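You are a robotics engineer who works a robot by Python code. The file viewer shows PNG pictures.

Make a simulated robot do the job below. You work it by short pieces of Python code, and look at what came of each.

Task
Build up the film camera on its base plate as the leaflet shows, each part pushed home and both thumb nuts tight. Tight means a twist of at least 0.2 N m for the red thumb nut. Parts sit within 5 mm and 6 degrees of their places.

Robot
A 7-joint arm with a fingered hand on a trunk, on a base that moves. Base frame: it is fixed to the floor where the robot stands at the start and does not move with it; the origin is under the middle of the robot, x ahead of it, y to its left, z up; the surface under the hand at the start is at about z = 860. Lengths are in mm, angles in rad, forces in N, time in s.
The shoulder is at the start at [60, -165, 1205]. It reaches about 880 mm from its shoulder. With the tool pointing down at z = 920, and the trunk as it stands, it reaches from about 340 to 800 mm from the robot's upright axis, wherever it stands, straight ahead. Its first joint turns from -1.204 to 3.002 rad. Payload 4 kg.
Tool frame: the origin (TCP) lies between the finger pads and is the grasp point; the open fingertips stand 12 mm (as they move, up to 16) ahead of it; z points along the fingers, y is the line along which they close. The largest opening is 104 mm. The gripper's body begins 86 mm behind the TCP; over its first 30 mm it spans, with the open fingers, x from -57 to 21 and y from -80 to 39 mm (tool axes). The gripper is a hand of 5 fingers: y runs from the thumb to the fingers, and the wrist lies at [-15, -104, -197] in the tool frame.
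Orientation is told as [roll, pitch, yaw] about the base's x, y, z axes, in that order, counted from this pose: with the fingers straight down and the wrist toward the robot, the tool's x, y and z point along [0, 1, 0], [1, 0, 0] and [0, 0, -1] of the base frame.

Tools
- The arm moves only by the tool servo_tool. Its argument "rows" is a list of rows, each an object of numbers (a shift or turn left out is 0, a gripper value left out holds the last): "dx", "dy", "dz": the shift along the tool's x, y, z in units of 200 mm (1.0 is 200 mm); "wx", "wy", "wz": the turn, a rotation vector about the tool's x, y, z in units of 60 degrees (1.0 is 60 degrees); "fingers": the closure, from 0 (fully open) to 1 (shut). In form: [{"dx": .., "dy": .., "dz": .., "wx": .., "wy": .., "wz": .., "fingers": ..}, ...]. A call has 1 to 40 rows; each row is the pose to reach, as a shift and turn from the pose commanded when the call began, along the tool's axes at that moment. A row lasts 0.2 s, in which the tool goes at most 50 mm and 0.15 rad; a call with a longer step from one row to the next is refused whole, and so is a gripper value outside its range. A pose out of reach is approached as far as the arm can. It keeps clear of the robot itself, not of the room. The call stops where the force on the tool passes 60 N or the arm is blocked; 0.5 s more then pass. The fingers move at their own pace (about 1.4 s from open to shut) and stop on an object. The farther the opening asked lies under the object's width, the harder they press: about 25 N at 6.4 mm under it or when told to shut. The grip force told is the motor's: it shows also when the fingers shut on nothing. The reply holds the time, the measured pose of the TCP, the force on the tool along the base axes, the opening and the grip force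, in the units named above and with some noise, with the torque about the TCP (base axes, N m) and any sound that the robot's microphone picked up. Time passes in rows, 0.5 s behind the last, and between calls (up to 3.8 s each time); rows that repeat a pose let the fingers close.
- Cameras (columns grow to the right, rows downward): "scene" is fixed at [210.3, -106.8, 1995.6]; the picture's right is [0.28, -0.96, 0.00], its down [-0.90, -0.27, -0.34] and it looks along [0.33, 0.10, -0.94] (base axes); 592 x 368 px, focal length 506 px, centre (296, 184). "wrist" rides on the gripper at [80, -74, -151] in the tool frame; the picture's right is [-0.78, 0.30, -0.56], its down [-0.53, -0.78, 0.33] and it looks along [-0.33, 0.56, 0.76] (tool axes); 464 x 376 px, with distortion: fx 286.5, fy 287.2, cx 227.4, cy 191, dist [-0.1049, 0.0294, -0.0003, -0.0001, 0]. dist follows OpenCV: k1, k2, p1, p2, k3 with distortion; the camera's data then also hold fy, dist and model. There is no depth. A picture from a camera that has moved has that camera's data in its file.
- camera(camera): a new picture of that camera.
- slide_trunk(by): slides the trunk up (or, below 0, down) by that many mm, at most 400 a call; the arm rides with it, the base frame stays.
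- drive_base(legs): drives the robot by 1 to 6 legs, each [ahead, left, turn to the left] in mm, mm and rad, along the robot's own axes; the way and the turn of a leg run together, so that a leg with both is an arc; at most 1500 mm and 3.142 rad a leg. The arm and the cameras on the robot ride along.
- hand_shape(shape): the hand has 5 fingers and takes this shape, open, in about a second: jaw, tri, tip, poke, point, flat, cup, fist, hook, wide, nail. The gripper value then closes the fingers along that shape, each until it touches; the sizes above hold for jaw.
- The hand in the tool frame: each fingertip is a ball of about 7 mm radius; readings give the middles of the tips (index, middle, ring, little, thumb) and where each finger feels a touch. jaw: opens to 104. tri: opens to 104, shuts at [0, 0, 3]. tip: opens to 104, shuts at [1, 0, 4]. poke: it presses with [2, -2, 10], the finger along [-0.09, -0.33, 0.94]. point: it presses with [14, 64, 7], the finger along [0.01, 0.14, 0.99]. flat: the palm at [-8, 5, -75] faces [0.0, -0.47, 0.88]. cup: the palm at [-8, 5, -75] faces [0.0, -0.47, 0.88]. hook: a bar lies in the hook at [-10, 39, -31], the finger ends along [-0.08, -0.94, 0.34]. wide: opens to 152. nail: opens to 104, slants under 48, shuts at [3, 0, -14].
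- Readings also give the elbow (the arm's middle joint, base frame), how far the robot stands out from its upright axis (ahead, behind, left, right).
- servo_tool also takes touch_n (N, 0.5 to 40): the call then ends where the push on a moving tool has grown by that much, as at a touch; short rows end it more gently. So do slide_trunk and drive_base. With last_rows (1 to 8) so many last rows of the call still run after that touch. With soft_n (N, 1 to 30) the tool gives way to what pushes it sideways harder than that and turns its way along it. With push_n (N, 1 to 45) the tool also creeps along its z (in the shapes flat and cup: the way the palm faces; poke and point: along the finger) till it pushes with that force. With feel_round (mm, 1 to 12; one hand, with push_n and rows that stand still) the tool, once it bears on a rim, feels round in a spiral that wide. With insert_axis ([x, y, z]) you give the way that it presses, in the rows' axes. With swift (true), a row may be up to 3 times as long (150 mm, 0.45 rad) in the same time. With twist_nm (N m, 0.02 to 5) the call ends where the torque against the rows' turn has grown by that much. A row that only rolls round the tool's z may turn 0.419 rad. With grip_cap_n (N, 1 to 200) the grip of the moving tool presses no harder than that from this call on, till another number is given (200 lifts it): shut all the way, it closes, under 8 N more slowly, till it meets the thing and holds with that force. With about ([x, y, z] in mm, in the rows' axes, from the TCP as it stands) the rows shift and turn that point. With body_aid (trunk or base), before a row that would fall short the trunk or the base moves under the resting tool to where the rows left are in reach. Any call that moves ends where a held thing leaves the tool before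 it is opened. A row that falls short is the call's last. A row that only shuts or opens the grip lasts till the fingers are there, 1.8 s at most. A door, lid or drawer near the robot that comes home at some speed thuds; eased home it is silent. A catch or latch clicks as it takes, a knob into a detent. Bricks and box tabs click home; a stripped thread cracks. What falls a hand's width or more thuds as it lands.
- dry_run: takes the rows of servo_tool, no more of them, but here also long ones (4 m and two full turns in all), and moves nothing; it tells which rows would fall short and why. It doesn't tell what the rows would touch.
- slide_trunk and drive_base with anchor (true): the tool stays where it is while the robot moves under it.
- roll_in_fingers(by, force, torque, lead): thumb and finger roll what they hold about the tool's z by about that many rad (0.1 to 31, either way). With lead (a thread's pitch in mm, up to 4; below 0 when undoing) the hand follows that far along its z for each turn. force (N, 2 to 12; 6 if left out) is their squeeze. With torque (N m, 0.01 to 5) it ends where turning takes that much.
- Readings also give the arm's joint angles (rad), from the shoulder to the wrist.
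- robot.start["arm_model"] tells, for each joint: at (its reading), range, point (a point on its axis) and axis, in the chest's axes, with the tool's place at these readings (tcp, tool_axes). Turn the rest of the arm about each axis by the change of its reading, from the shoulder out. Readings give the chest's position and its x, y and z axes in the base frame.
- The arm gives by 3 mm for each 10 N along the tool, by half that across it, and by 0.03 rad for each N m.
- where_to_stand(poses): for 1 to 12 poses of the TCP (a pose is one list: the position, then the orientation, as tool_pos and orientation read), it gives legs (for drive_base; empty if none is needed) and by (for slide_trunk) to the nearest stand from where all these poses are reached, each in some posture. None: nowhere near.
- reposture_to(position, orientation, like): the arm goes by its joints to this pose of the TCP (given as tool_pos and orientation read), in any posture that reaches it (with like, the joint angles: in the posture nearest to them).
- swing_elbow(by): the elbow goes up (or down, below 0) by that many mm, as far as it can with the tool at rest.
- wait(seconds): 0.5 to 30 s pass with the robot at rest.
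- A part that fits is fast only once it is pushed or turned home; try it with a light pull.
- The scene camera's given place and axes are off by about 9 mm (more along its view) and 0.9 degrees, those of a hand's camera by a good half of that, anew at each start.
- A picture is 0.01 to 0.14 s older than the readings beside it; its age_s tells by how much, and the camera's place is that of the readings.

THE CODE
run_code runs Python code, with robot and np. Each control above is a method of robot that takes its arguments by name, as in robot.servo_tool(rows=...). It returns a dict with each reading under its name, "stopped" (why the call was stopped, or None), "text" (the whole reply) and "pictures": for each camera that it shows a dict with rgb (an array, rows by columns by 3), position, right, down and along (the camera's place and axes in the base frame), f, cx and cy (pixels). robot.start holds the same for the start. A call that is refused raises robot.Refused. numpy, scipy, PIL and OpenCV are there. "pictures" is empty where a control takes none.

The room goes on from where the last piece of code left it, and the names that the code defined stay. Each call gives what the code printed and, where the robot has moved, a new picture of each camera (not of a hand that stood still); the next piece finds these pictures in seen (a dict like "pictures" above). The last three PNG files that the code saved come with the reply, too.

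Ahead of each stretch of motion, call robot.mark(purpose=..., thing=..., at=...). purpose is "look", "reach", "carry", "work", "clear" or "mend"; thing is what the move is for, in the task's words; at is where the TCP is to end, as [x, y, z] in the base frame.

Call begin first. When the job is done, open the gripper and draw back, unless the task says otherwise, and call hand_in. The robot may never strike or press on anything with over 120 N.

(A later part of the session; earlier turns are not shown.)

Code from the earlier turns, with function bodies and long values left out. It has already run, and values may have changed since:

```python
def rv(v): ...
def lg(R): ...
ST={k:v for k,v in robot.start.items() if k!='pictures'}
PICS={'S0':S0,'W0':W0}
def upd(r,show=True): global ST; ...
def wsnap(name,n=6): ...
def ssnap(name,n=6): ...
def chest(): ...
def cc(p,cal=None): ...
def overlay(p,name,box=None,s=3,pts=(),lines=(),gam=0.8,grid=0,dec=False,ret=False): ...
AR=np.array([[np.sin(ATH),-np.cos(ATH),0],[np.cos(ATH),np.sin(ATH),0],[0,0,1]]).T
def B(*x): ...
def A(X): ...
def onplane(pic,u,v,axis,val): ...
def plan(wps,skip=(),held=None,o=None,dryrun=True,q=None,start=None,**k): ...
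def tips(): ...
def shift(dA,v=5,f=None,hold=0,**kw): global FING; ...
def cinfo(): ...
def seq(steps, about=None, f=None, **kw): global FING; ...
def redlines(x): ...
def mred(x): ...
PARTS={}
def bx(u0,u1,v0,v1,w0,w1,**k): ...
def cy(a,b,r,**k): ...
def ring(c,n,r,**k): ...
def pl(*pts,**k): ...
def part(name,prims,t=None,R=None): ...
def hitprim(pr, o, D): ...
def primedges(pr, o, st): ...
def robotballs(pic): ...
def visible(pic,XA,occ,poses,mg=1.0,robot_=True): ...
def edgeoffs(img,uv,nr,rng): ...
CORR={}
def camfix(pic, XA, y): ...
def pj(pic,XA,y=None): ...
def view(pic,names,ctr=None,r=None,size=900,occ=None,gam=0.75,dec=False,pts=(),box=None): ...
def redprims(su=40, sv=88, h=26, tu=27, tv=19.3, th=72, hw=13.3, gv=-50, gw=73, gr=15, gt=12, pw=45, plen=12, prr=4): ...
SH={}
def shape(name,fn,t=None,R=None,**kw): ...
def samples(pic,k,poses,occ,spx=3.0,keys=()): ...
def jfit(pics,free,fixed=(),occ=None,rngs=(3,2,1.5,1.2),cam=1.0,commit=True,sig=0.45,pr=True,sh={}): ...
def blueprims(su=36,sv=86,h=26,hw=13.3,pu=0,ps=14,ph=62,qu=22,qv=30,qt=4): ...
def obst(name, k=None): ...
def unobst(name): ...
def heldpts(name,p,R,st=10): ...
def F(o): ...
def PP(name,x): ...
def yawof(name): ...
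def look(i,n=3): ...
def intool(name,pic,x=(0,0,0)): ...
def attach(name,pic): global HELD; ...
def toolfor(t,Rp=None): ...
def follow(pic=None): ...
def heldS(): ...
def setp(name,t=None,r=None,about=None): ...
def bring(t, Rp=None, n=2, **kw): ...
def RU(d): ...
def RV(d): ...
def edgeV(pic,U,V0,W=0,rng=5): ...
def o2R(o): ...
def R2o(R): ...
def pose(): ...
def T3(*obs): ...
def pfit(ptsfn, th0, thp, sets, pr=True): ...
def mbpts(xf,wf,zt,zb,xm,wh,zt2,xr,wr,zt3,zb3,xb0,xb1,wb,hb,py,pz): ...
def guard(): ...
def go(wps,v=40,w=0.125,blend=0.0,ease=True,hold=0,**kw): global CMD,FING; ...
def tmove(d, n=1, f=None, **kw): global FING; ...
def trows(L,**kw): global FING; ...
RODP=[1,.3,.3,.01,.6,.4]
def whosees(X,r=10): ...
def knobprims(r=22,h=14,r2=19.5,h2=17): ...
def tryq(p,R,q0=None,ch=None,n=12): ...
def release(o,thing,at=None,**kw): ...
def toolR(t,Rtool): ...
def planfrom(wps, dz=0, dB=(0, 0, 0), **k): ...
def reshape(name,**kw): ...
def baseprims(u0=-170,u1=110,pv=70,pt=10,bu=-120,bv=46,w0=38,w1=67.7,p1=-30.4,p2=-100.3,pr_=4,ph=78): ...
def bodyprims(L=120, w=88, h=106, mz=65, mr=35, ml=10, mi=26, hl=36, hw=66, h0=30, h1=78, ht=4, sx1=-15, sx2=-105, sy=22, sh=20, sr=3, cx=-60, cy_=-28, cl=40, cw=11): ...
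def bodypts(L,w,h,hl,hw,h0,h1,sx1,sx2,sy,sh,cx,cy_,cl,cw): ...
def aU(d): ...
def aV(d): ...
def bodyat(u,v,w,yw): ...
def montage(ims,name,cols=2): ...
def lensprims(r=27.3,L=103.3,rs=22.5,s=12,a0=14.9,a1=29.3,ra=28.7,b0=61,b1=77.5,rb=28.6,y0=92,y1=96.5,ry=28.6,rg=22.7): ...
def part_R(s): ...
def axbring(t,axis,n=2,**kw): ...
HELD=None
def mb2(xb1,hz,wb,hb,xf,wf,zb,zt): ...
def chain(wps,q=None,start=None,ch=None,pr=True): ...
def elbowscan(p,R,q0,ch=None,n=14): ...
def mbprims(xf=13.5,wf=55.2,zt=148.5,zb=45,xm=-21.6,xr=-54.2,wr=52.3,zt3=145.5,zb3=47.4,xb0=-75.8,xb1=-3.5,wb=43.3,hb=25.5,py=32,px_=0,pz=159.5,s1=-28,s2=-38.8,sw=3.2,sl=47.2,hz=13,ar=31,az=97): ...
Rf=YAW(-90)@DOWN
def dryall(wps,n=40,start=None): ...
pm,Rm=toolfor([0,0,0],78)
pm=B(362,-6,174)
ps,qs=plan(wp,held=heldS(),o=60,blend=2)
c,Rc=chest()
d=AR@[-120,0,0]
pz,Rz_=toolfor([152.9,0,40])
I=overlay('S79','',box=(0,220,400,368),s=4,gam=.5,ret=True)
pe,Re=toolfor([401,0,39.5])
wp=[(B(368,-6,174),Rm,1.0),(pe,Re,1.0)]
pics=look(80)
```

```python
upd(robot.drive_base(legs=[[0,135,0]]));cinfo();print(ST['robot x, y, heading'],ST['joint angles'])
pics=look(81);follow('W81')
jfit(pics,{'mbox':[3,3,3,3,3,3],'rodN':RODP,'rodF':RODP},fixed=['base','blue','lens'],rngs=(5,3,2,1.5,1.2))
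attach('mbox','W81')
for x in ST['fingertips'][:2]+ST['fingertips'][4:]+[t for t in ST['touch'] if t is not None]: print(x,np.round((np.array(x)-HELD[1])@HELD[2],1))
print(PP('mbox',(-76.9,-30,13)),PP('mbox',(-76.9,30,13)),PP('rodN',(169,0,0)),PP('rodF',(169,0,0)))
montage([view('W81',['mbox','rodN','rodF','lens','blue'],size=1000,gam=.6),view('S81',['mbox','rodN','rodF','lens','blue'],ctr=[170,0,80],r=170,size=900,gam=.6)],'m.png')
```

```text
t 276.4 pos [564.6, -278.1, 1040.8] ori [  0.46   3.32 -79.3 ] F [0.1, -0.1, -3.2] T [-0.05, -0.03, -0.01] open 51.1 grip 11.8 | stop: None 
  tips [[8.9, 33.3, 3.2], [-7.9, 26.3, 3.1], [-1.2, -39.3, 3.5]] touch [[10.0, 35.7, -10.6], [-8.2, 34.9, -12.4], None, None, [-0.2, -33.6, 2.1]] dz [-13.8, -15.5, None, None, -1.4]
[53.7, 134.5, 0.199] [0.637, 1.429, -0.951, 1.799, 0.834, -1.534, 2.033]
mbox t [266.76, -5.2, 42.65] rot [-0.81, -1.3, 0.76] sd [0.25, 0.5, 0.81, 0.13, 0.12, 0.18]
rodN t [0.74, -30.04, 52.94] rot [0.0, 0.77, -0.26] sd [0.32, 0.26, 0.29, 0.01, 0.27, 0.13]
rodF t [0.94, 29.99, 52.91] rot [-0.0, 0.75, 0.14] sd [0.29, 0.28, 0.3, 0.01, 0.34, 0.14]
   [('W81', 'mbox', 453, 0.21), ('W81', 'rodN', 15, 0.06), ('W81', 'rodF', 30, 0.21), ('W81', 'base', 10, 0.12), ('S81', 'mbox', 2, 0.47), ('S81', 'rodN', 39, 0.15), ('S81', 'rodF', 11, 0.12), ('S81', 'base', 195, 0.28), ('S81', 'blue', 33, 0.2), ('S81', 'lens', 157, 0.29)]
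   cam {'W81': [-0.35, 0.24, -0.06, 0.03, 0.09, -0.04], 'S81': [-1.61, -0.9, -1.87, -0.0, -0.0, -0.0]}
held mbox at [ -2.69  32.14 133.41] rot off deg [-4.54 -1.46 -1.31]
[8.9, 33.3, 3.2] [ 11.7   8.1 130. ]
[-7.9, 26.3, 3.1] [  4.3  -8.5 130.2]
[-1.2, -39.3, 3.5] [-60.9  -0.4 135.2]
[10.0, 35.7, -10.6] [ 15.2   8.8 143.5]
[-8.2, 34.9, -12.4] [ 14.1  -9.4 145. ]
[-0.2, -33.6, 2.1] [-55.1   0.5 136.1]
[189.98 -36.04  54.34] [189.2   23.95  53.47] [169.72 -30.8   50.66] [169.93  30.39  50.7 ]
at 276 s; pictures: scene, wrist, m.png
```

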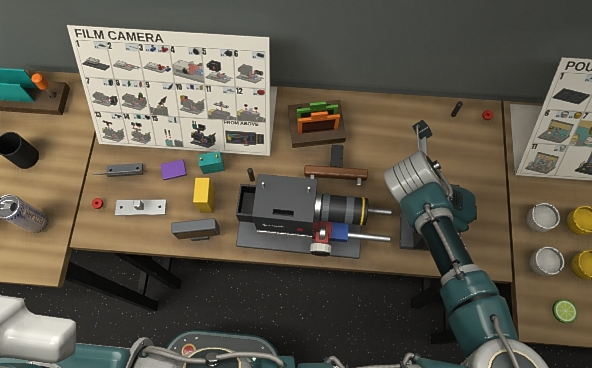

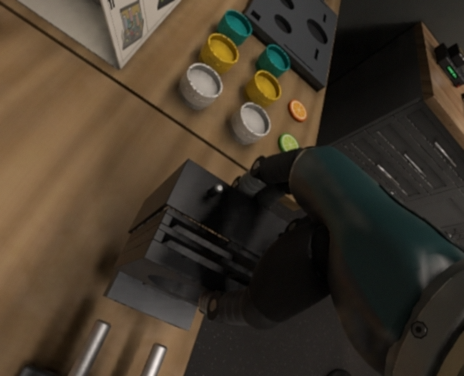

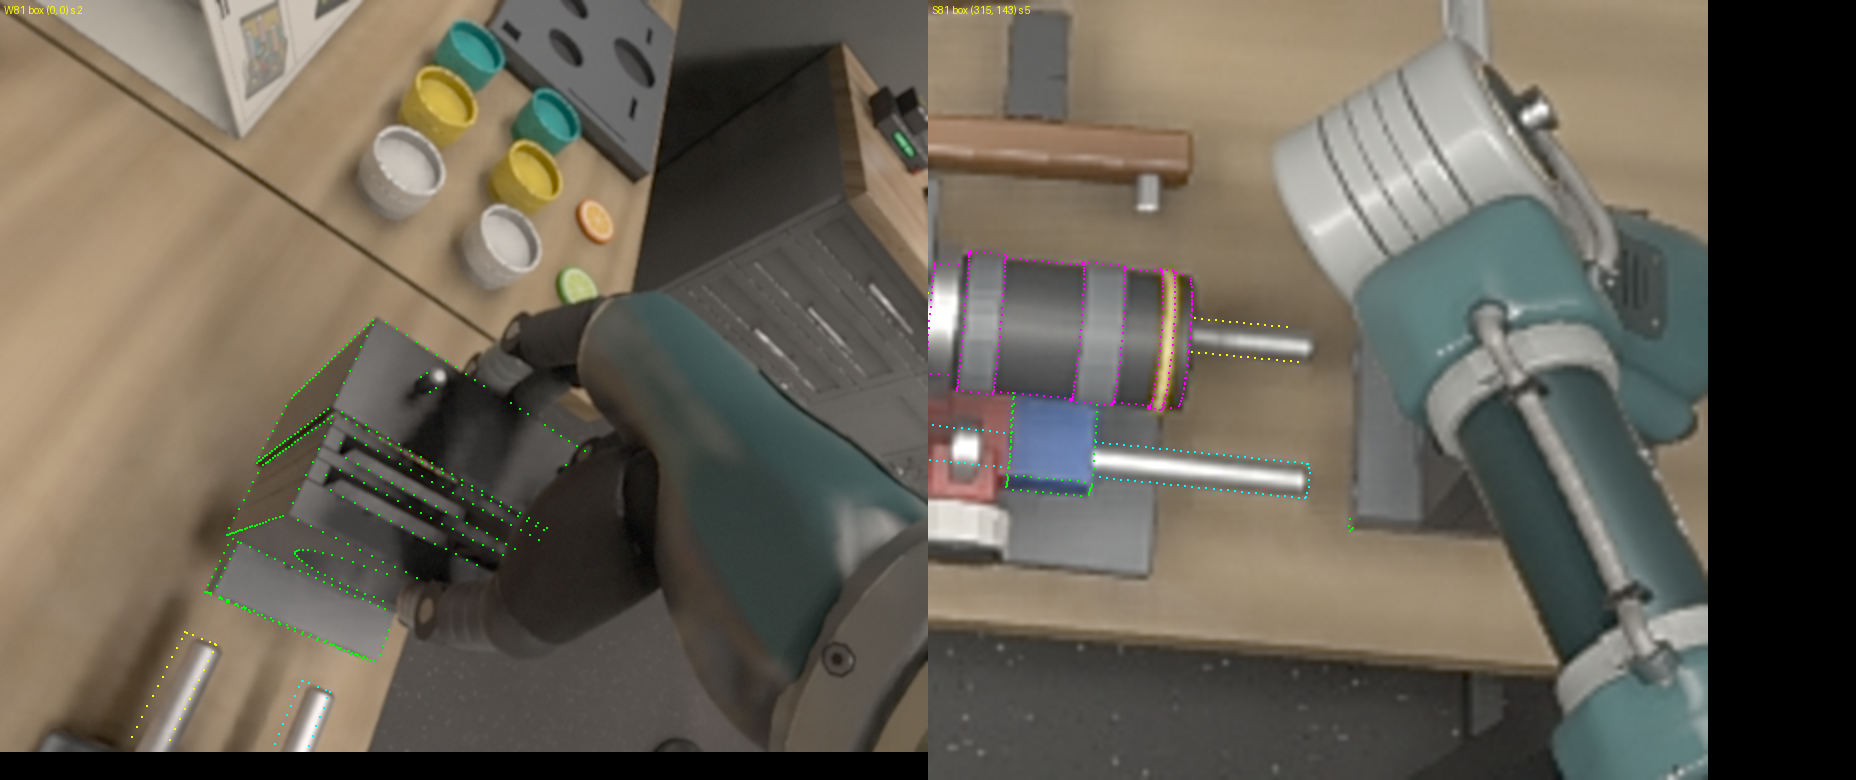

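```python
wsnap('W81',8);ssnap('S81',8);CORR.pop('W81',None);CORR.pop('S81',None)
v0=view('W81',['mbox','rodN','rodF','blue','base'],size=1000,box=(10,250,230,376),gam=.6)
jfit(['W81','S81'],{'mbox':[5,5,5,3,3,3],'rodN':RODP,'rodF':RODP},fixed=['base','blue','lens'],rngs=(8,6,4,3,2,1.5,1.2),cam=3)
print(PP('mbox',(-76.9,-30,13)),PP('mbox',(-76.9,30,13)),PP('rodN',(169,0,0)),PP('rodF',(169,0,0)))
montage([v0,view('W81',['mbox','rodN','rodF','blue','base'],size=1000,box=(10,250,230,376),gam=.6),view('S81',['mbox','rodN','rodF','lens','blue'],ctr=[190,0,50],r=90,size=900,gam=.6),overlay('S81','',box=(370,190,440,260),s=12,gam=.55,ret=True)],'m.png')
```

```text
mbox t [268.65, -4.1, 43.58] rot [-0.62, -1.4, 1.07] sd [0.37, 0.85, 1.78, 0.33, 0.31, 0.31]
rodN t [0.78, -30.01, 52.93] rot [0.0, 0.89, -0.25] sd [0.45, 0.26, 0.29, 0.01, 0.37, 0.15]
rodF t [0.44, 30.05, 52.88] rot [-0.0, 0.97, 0.16] sd [0.37, 0.28, 0.3, 0.01, 0.37, 0.16]
   [('W81', 'mbox', 452, 0.23), ('W81', 'rodN', 15, 0.05), ('W81', 'rodF', 20, 0.1), ('W81', 'base', 15, 0.54), ('S81', 'rodN', 39, 0.15), ('S81', 'rodF', 13, 0.17), ('S81', 'base', 192, 0.29), ('S81', 'blue', 33, 0.17), ('S81', 'lens', 156, 0.25)]
   cam {'W81': [-1.25, 0.57, -1.08, -0.14, 0.2, -0.33], 'S81': [-1.56, -0.61, -2.94, 0.0, 0.0, -0.0]}
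[192.02 -35.4   55.03] [190.91  24.59  54.36] [169.76 -30.76  50.3 ] [169.42  30.52  50.01]
at 276 s; pictures: m.png
```

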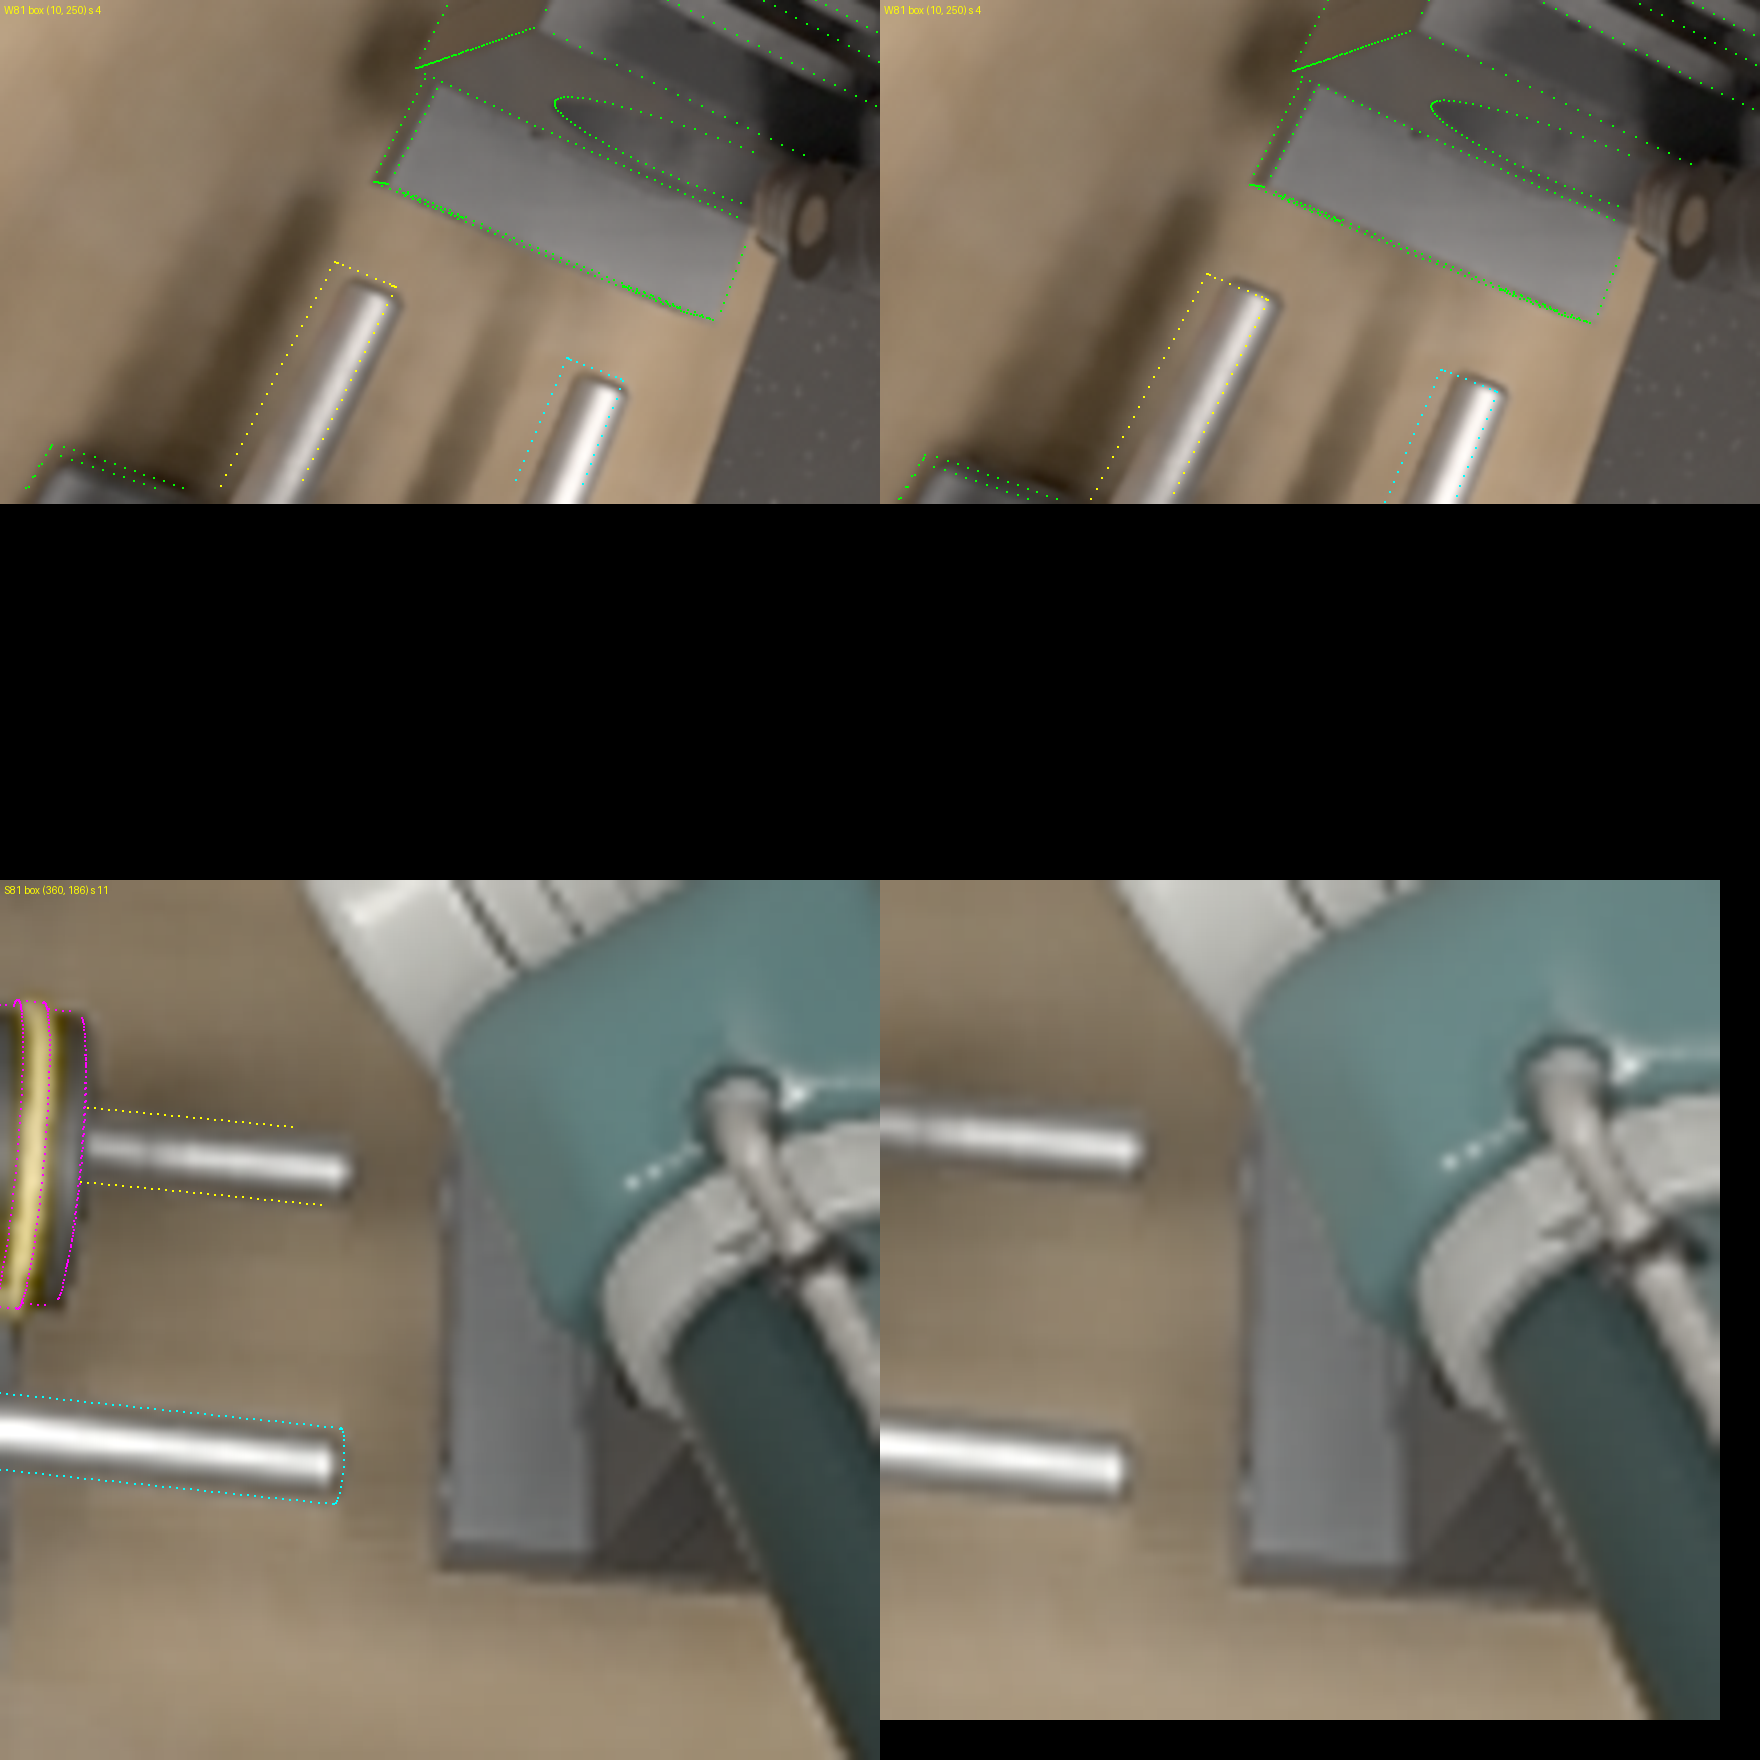

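```python
_rb0=robotballs
def robotballs(pic):
    C,r=_rb0(pic);return C,r*PICS[pic].get('shrink',1.0)
PICS['S81']['shrink']=0.0
PICS['S81']['mask']=[[(384,176),(399,203),(399,207),(406,222),(412,228),(430,262),(560,300),(520,110),(410,110)]]
setp('rodN',[1,-30,52.9],[0,0.6,0]);setp('rodF',[1,30,52.9],[0,0.6,0])
c_,Rt=HELD[1],HELD[2]
# rod end tops as seen in the wrist picture
for nm,uv in (('rodF',(10+372/4,250+287/4)),('rodN',(10+602/4,250+383/4))):
    print(nm,onplane('W81',*uv,2,51.3),PP(nm,(169,0,0)))
print(onplane('W81',10+62/4,250+462/4,2,10),SH['base'][1])
```

```text
rodF [167.87  27.4   51.3 ] [169.99  30.    51.13]
rodN [167.26 -34.01  51.3 ] [169.99 -30.    51.13]
[108.62  65.62  10.  ] {'u0': -170, 'u1': 109.9438737837651, 'pv': 69.6, 'pt': 10.5, 'bu': -120, 'bv': 46, 'w0': 37.3, 'w1': 67.7, 'p1': -30, 'p2': -100, 'pr_': 4, 'ph': 78.5499283875055}
at 276 s; pictures: none, as the robot has not moved
```

```python
CORR['W81']=np.array([-2.3,-3.5,0,0,0,0.]);follow('W81');PARTS['mbox']['t']=PARTS['mbox']['t']+[2.3,3.5,0]
jfit(['W81','S81'],{'mbox':[5,5,5,3,3,3],'rodN':[1,.3,.3,.01,.4,.2],'rodF':[1,.3,.3,.01,.4,.2]},fixed=['base','blue','lens'],rngs=(2,1.5,1.2,1.2),cam=2.5)
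print(PP('mbox',(-76.9,-30,13)),PP('mbox',(-76.9,30,13)),PP('rodN',(169,0,0)),PP('rodF',(169,0,0)))
montage([view('W81',['mbox','rodN','rodF','blue','base'],size=1000,box=(10,220,230,376),gam=.6),view('S81',['mbox','rodN','rodF','lens','blue'],ctr=[190,0,50],r=90,size=900,gam=.6)],'m.png')
```

```text
mbox t [266.69, -2.52, 40.98] rot [-0.31, -1.21, 0.51] sd [0.19, 0.49, 0.96, 0.24, 0.2, 0.21]
rodN t [0.41, -30.11, 52.88] rot [0.0, 0.76, -0.18] sd [0.3, 0.24, 0.29, 0.01, 0.26, 0.12]
rodF t [0.94, 29.95, 52.93] rot [0.0, 0.48, -0.07] sd [0.24, 0.26, 0.29, 0.01, 0.27, 0.12]
   [('W81', 'mbox', 453, 0.22), ('W81', 'rodN', 22, 0.09), ('W81', 'rodF', 33, 0.09), ('W81', 'base', 15, 0.34), ('S81', 'mbox', 62, 0.25), ('S81', 'rodN', 39, 0.14), ('S81', 'rodF', 17, 0.2), ('S81', 'base', 192, 0.28), ('S81', 'blue', 33, 0.18), ('S81', 'lens', 156, 0.28)]
   cam {'W81': [-1.15, -0.2, 0.64, -0.47, 0.0, 0.22], 'S81': [-1.53, -0.9, -2.01, 0.0, -0.0, -0.0]}
[189.8  -33.13  52.52] [189.27  26.86  52.19] [169.4  -30.63  50.64] [169.93  29.75  51.51]
at 276 s; pictures: m.png
```

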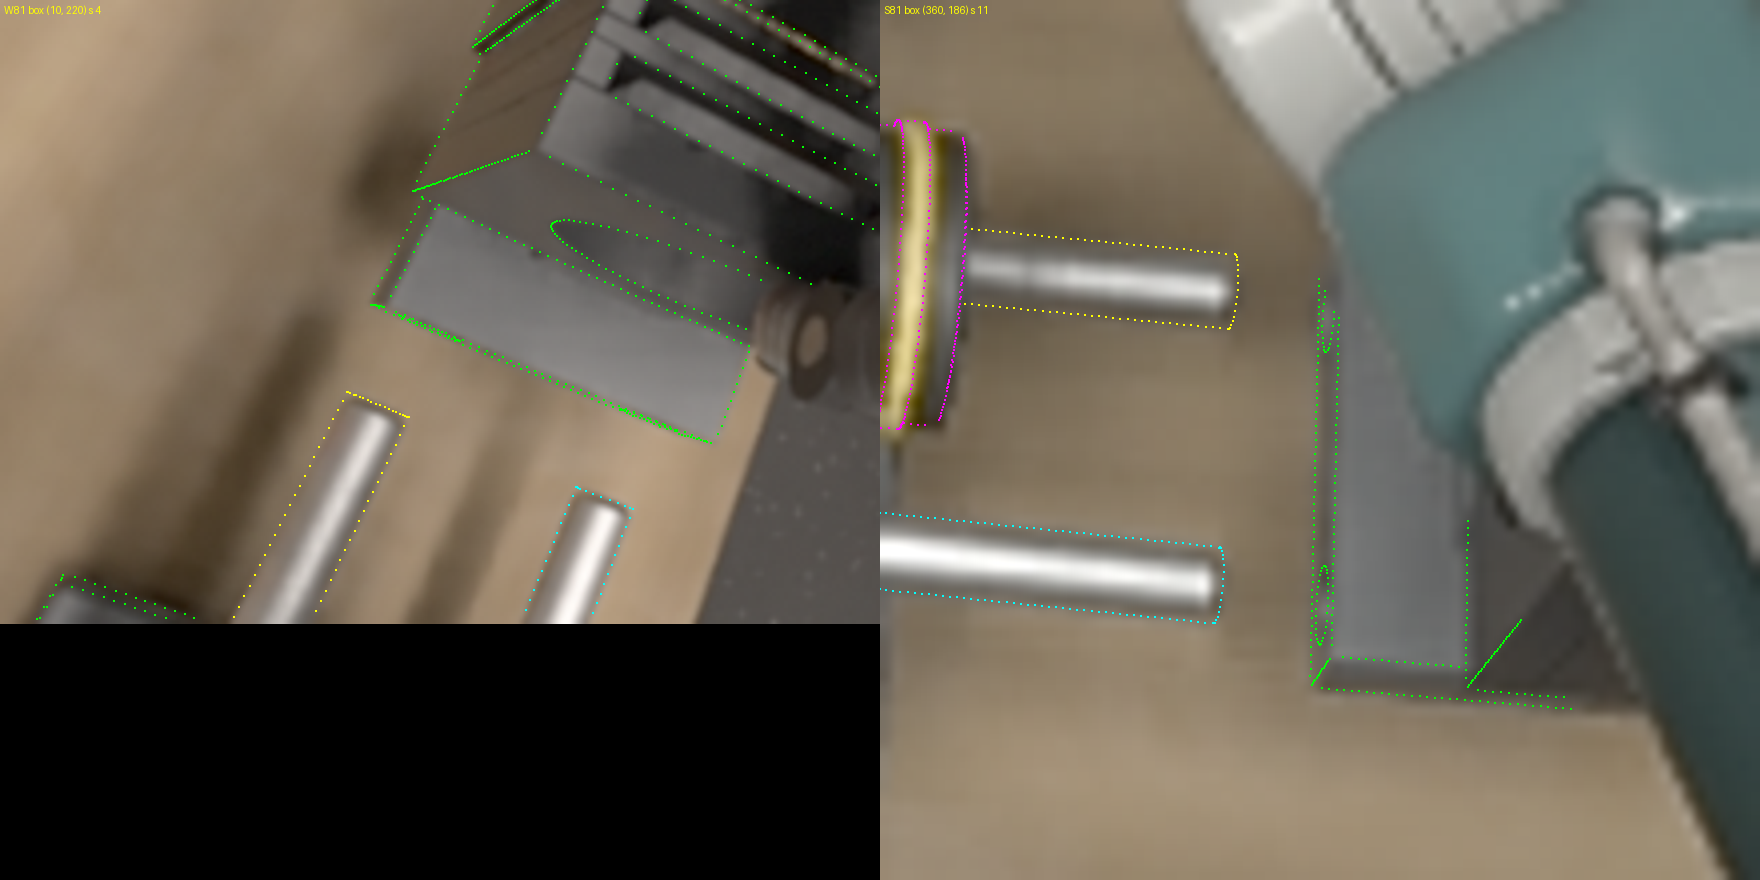

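```python
attach('mbox','W81')
Rp=aV(0.5)
tgt=np.array([174,-0.4,51.3])-Rp@[-76.9,0,13];print(tgt)
bring(tgt,Rp,n=3);cinfo()
def refit(i,prev,free={},fixed=['base','blue','lens'],mask=None,cam=2.0,**k):
    pics=look(i,6);CORR[pics[0]]=CORR[prev].copy()
    if mask is not None: PICS[pics[1]]['shrink']=0.0;PICS[pics[1]]['mask']=mask
    follow(pics[0]);n=HELD[0];y=CORR[pics[0]];o=A(cc(pics[0])['position']);Q=rv(np.radians(y[3:]))
    PARTS[n]['t']=o+Q.T@(PARTS[n]['t']-y[:3]-o);PARTS[n]['R']=Q.T@PARTS[n]['R']
    jfit(pics,dict({n:[3,3,3,3,3,3]},**free),fixed=fixed,cam=cam,**k);attach(n,pics[0]);return pics
RP={'rodN':[1,.3,.3,.01,.4,.2],'rodF':[1,.3,.3,.01,.4,.2]}
pics=refit(82,'W81',RP,rngs=(2.5,1.5,1.2,1.2))
print(PP('mbox',(-76.9,-30,13)),PP('mbox',(-76.9,30,13)),PP('rodN',(169,0,0)),PP('rodF',(169,0,0)))
montage([view('W82',['mbox','rodN','rodF','blue','base'],size=1000,box=(10,220,230,376),gam=.6),view('S82',['mbox','rodN','rodF','lens','blue'],ctr=[190,0,50],r=90,size=900,gam=.6)],'m.png')
```

```text
held mbox at [ -2.69  32.15 133.45] rot off deg [-4.54 -1.46 -1.33]
[250.78  -0.4   37.63]
t 277.5 pos [563.4, -269.5, 1037.0] ori [  0.74   4.93 -79.76] F [-0.6, -0.1, -3.3] T [-0.04, -0.03, 0.01] open 51.0 grip 11.8 | stop: None 
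  moved [-9.24  2.29 -2.68] [ 0.26  1.5  -0.57] nowA [232.3   -1.12 174.77] FA [-0.02 -0.61 -3.3 ] TA [0.02, -0.05, 0.01]
  tips [[8.9, 33.3, 3.2], [-8.8, 25.5, 4.2], [-1.2, -39.3, 3.5]] touch [[10.0, 35.7, -11.0], [-9.3, 34.6, -9.9], None, None, [-0.6, -33.9, 2.4]] dz [-14.2, -14.1, None, None, -1.1]
mbox t [254.54, 2.45, 38.13] rot [1.04, -0.12, -0.54] sd [0.21, 0.53, 1.05, 0.22, 0.21, 0.2]
rodN t [1.34, -30.03, 52.81] rot [0.0, 1.01, -0.18] sd [0.31, 0.24, 0.29, 0.01, 0.26, 0.12]
rodF t [1.56, 30.14, 52.9] rot [0.0, 0.56, -0.0] sd [0.31, 0.25, 0.29, 0.01, 0.29, 0.12]
   [('W82', 'mbox', 458, 0.23), ('W82', 'rodN', 28, 0.12), ('W82', 'rodF', 38, 0.12), ('W82', 'base', 27, 0.34), ('S82', 'mbox', 16, 0.4), ('S82', 'rodN', 39, 0.15), ('S82', 'rodF', 11, 0.13), ('S82', 'base', 193, 0.28), ('S82', 'blue', 33, 0.21), ('S82', 'lens', 154, 0.26)]
   cam {'W82': [-0.1, 0.22, 0.61, -0.52, 0.27, 0.23], 'S82': [-1.68, -0.59, -2.94, 0.0, 0.0, -0.0]}
held mbox at [ -0.28  32.38 133.44] rot off deg [-4.67 -0.39 -0.88]
[177.34 -27.05  50.43] [177.9   32.93  51.53] [170.32 -30.55  49.82] [170.55  30.13  51.26]
at 277 s; pictures: scene, wrist, m.png
```

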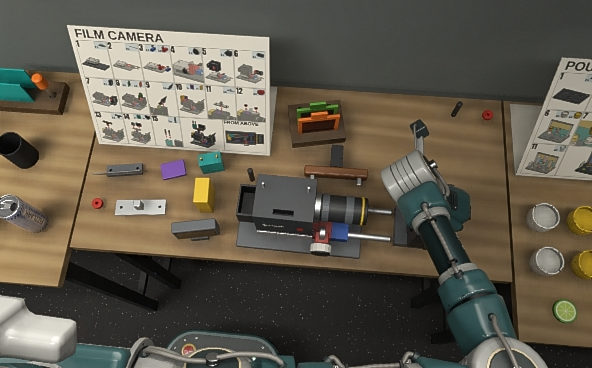

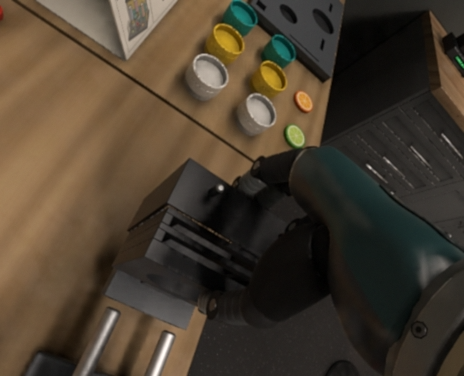

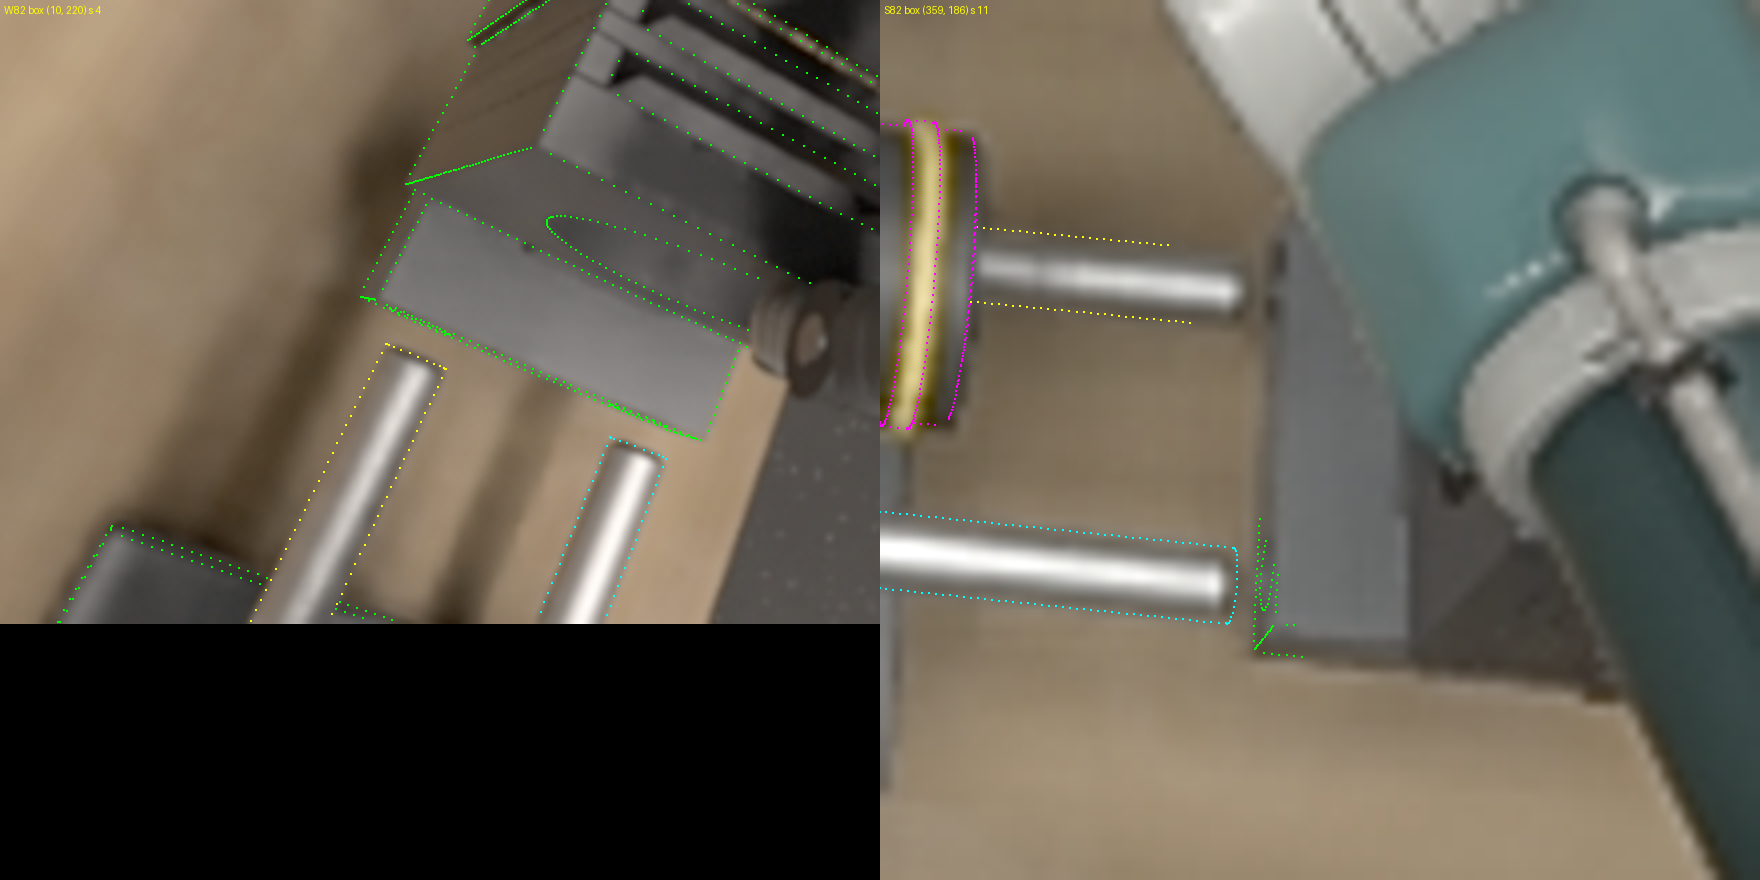

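```python
MK=[[(384,176),(397,203),(398,207),(405,222),(410,230),(430,262),(560,300),(520,110),(410,110)]]
pics=refit(82,'W82',RP,mask=MK,rngs=(2,1.5,1.2,1.2))
print(PP('mbox',(-76.9,-30,13)),PP('mbox',(-76.9,30,13)),PP('rodN',(169,0,0)),PP('rodF',(169,0,0)))
montage([view('W82',['mbox','rodN','rodF','blue','base'],size=1000,box=(10,220,230,376),gam=.6),view('S82',['mbox','rodN','rodF','lens','blue'],ctr=[190,0,50],r=90,size=900,gam=.6)],'m.png')
```

```text
mbox t [254.36, 1.91, 36.57] rot [0.96, -0.22, -0.67] sd [0.16, 0.38, 0.79, 0.19, 0.17, 0.16]
rodN t [1.19, -29.95, 52.75] rot [0.0, 1.19, -0.17] sd [0.26, 0.24, 0.29, 0.01, 0.25, 0.12]
rodF t [1.71, 30.25, 52.88] rot [0.0, 0.6, -0.05] sd [0.26, 0.25, 0.29, 0.01, 0.27, 0.12]
   [('W82', 'mbox', 457, 0.23), ('W82', 'rodN', 28, 0.14), ('W82', 'rodF', 38, 0.16), ('W82', 'base', 29, 0.37), ('S82', 'mbox', 76, 0.21), ('S82', 'rodN', 39, 0.14), ('S82', 'rodF', 18, 0.17), ('S82', 'base', 195, 0.29), ('S82', 'blue', 33, 0.19), ('S82', 'lens', 154, 0.25)]
   cam {'W82': [0.57, 0.23, 2.32, -0.44, 0.38, 0.32], 'S82': [-1.7, -0.42, -3.59, 0.0, 0.0, -0.0]}
held mbox at [ -0.31  32.4  133.55] rot off deg [-4.67 -0.4  -0.84]
[177.06 -27.4   48.77] [177.77  32.59  49.79] [170.16 -30.46  49.24] [170.7   30.09  51.1 ]
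at 277 s; pictures: m.png
```

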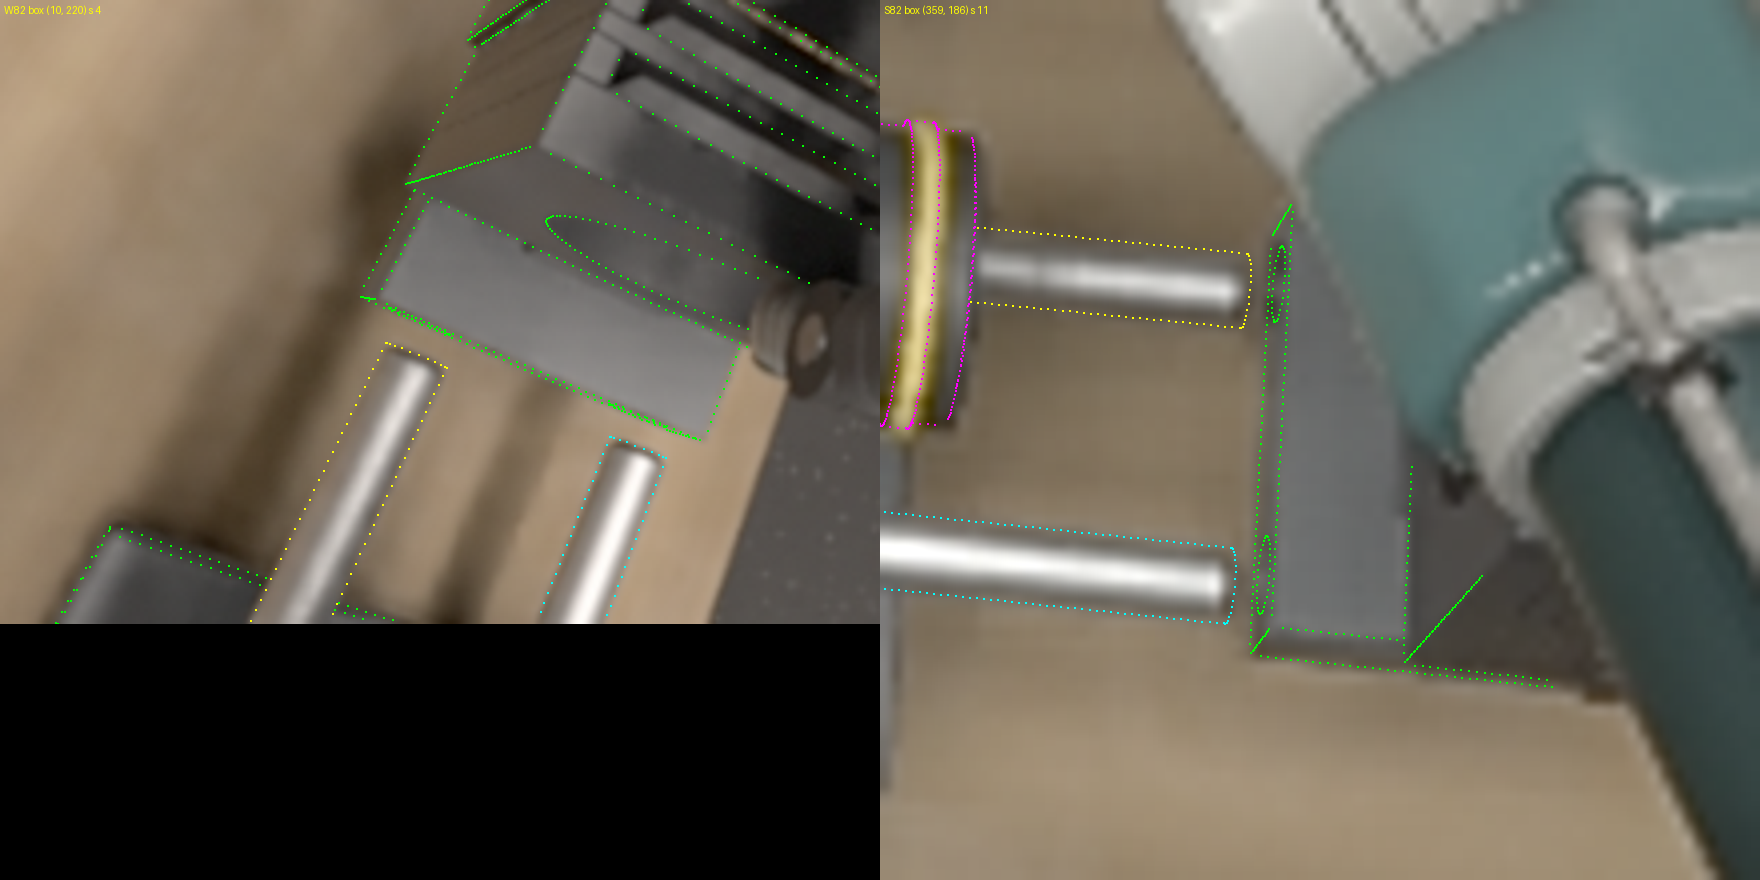

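```python
r_=(-0.4,0.9,0.5)
seq([((-1.5,-2.5,0.7),r_),((-3.5,-2.5,0.7),r_),((-6,-2.5,0.7),r_),((-9,-2.5,0.75),r_),((-12,-2.5,0.8),r_),((-15,-2.5,0.85),r_),((-19,-2.5,0.9),r_)],about=(177.4,2.6,49.3),touch_n=2.5);cinfo()
MK=[[(378,176),(391,203),(392,207),(399,222),(404,230),(424,262),(560,300),(520,110),(404,110)]]
pics=refit(83,'W82',RP,mask=MK,rngs=(3,2,1.5,1.2))
print(PP('mbox',(-76.9,-30,13)),PP('mbox',(-76.9,30,13)),PP('rodN',(169,0,0)),PP('rodF',(169,0,0)))
montage([view('W83',['mbox','rodN','rodF','blue','base'],size=1000,box=(10,220,230,376),gam=.6),view('S83',['mbox','rodN','rodF','lens','blue'],ctr=[170,0,50],r=90,size=900,gam=.6)],'m.png')
```

```text
t 279.5 pos [559.5, -249.4, 1036.2] ori [  0.57   5.96 -79.24] F [0.5, -0.5, -3.0] T [-0.04, -0.05, 0.01] open 51.0 grip 11.8 | stop: None 
  moved [-18.63  -2.14   0.96] [-0.19  0.98  0.42] nowA [213.66  -3.26 175.73] FA [ 0.59  0.39 -3.  ] TA [0.04, -0.05, 0.01]
  tips [[8.9, 33.3, 3.2], [-8.8, 25.5, 4.2], [-1.2, -39.3, 3.5]] touch [[10.5, 34.3, -11.5], [-9.0, 35.6, -11.4], None, None, [-1.0, -34.2, 3.2]] dz [-14.7, -15.6, None, None, -0.3]
mbox t [233.97, 0.7, 37.78] rot [0.68, 0.7, -0.01] sd [0.13, 0.3, 0.79, 0.17, 0.15, 0.12]
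rodN t [1.19, -29.85, 52.72] rot [-0.0, 1.2, -0.14] sd [1.0, 0.24, 0.29, 0.01, 0.26, 0.12]
rodF t [1.71, 30.37, 52.83] rot [0.0, 0.72, -0.03] sd [1.0, 0.24, 0.29, 0.01, 0.29, 0.12]
   [('W83', 'mbox', 443, 0.21), ('W83', 'rodN', 24, 0.05), ('W83', 'rodF', 37, 0.14), ('W83', 'base', 55, 0.18), ('S83', 'mbox', 74, 0.19), ('S83', 'rodN', 32, 0.19), ('S83', 'rodF', 11, 0.15), ('S83', 'base', 190, 0.29), ('S83', 'blue', 33, 0.23), ('S83', 'lens', 156, 0.28)]
   cam {'W83': [-0.4, 0.11, 0.74, -0.72, -0.02, -0.0], 'S83': [-1.64, -0.75, -2.52, 0.0, -0.0, -0.0]}
held mbox at [ -1.18  33.73 133.37] rot off deg [-5.13 -0.77 -0.75]
[157.22 -29.44  51.37] [157.24  30.55  52.08] [170.15 -30.25  49.19] [170.69  30.28  50.72]
at 280 s; pictures: scene, wrist, m.png
```

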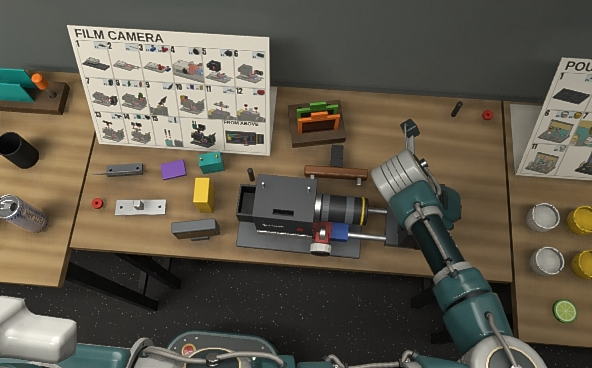

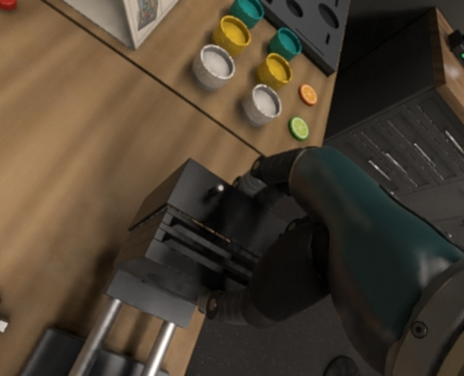

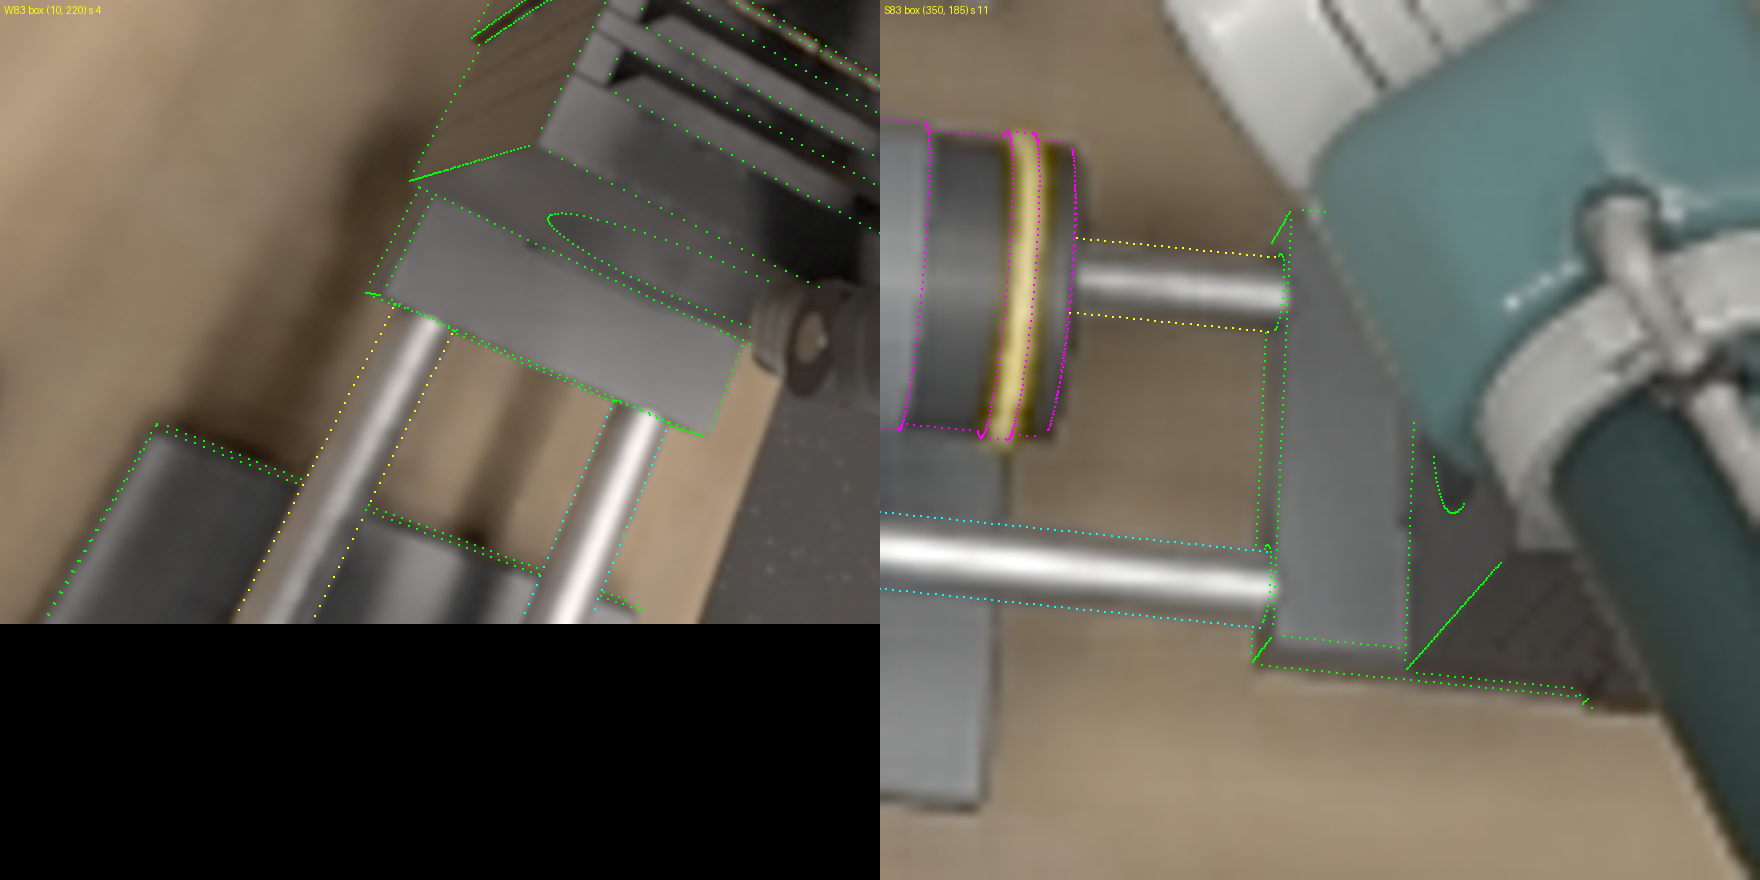

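```python
p,R=pose();print('thumb',A(p+R@np.array(ST['fingertips'][4])),'in box',PP('mbox',(np.array(ST['fingertips'][4])-HELD[1])@HELD[2]))
shift((-56,0,0.7),v=5,touch_n=4);cinfo();print(ST['joint angles'])
pics=refit(84,'W83',{},fixed=['base','blue','lens','rodN','rodF'],rngs=(3,2,1.5,1.2))
print(PP('mbox',(-76.9,0,13)),'thumb',PP('mbox',(np.array(ST['fingertips'][4])-HELD[1])@HELD[2]))
montage([view('W84',['mbox','rodN','rodF','blue','base','lens'],size=1000,box=(10,150,330,376),gam=.6),view('S84',['mbox','rodN','rodF','lens','blue'],ctr=[120,0,80],r=120,size=900,gam=.6)],'m.png')
```

```text
thumb [174.46  -2.92 175.1 ] in box [174.52  -1.83 174.38]
t 282.3 pos [547.4, -194.6, 1037.6] ori [  0.63   5.84 -79.41] F [0.0, -0.6, -2.9] T [-0.05, 0.0, 0.0] open 51.5 grip 11.7 | stop: None 
  moved [-56.39   0.15   0.28] nowA [157.27  -3.11 176.01] FA [ 0.59 -0.12 -2.9 ] TA [-0.01, -0.05, 0.0]
  tips [[9.0, 31.4, 3.3], [-8.8, 25.5, 4.2], [-0.1, -38.8, 3.2]] touch [[9.8, 34.4, -11.4], [-8.7, 35.3, -12.1], None, None, [0.3, -34.2, 3.1]] dz [-14.7, -16.3, None, None, -0.1]
[0.648, 1.325, -0.935, 1.951, 0.829, -1.703, 2.182]
mbox t [179.22, 0.74, 36.51] rot [0.83, 0.26, 0.13] sd [0.15, 0.24, 0.5, 0.09, 0.07, 0.12]
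   [('W84', 'mbox', 396, 0.22), ('W84', 'base', 50, 0.36), ('W84', 'blue', 63, 0.18), ('W84', 'lens', 151, 0.22), ('W84', 'rodF', 19, 0.26), ('S84', 'mbox', 7, 0.36), ('S84', 'base', 186, 0.28), ('S84', 'blue', 33, 0.18), ('S84', 'lens', 69, 0.28), ('S84', 'rodN', 17, 0.22)]
   cam {'W84': [-0.84, 1.14, 2.34, -0.68, -0.16, -0.35], 'S84': [-1.56, -0.58, -3.18, 0.0, -0.0, -0.0]}
held mbox at [ -0.9   34.98 133.07] rot off deg [-5.66 -0.69 -0.51]
[102.38   0.38  49.86] thumb [119.22  -1.59 173.28]
at 282 s; pictures: scene, wrist, m.png
```

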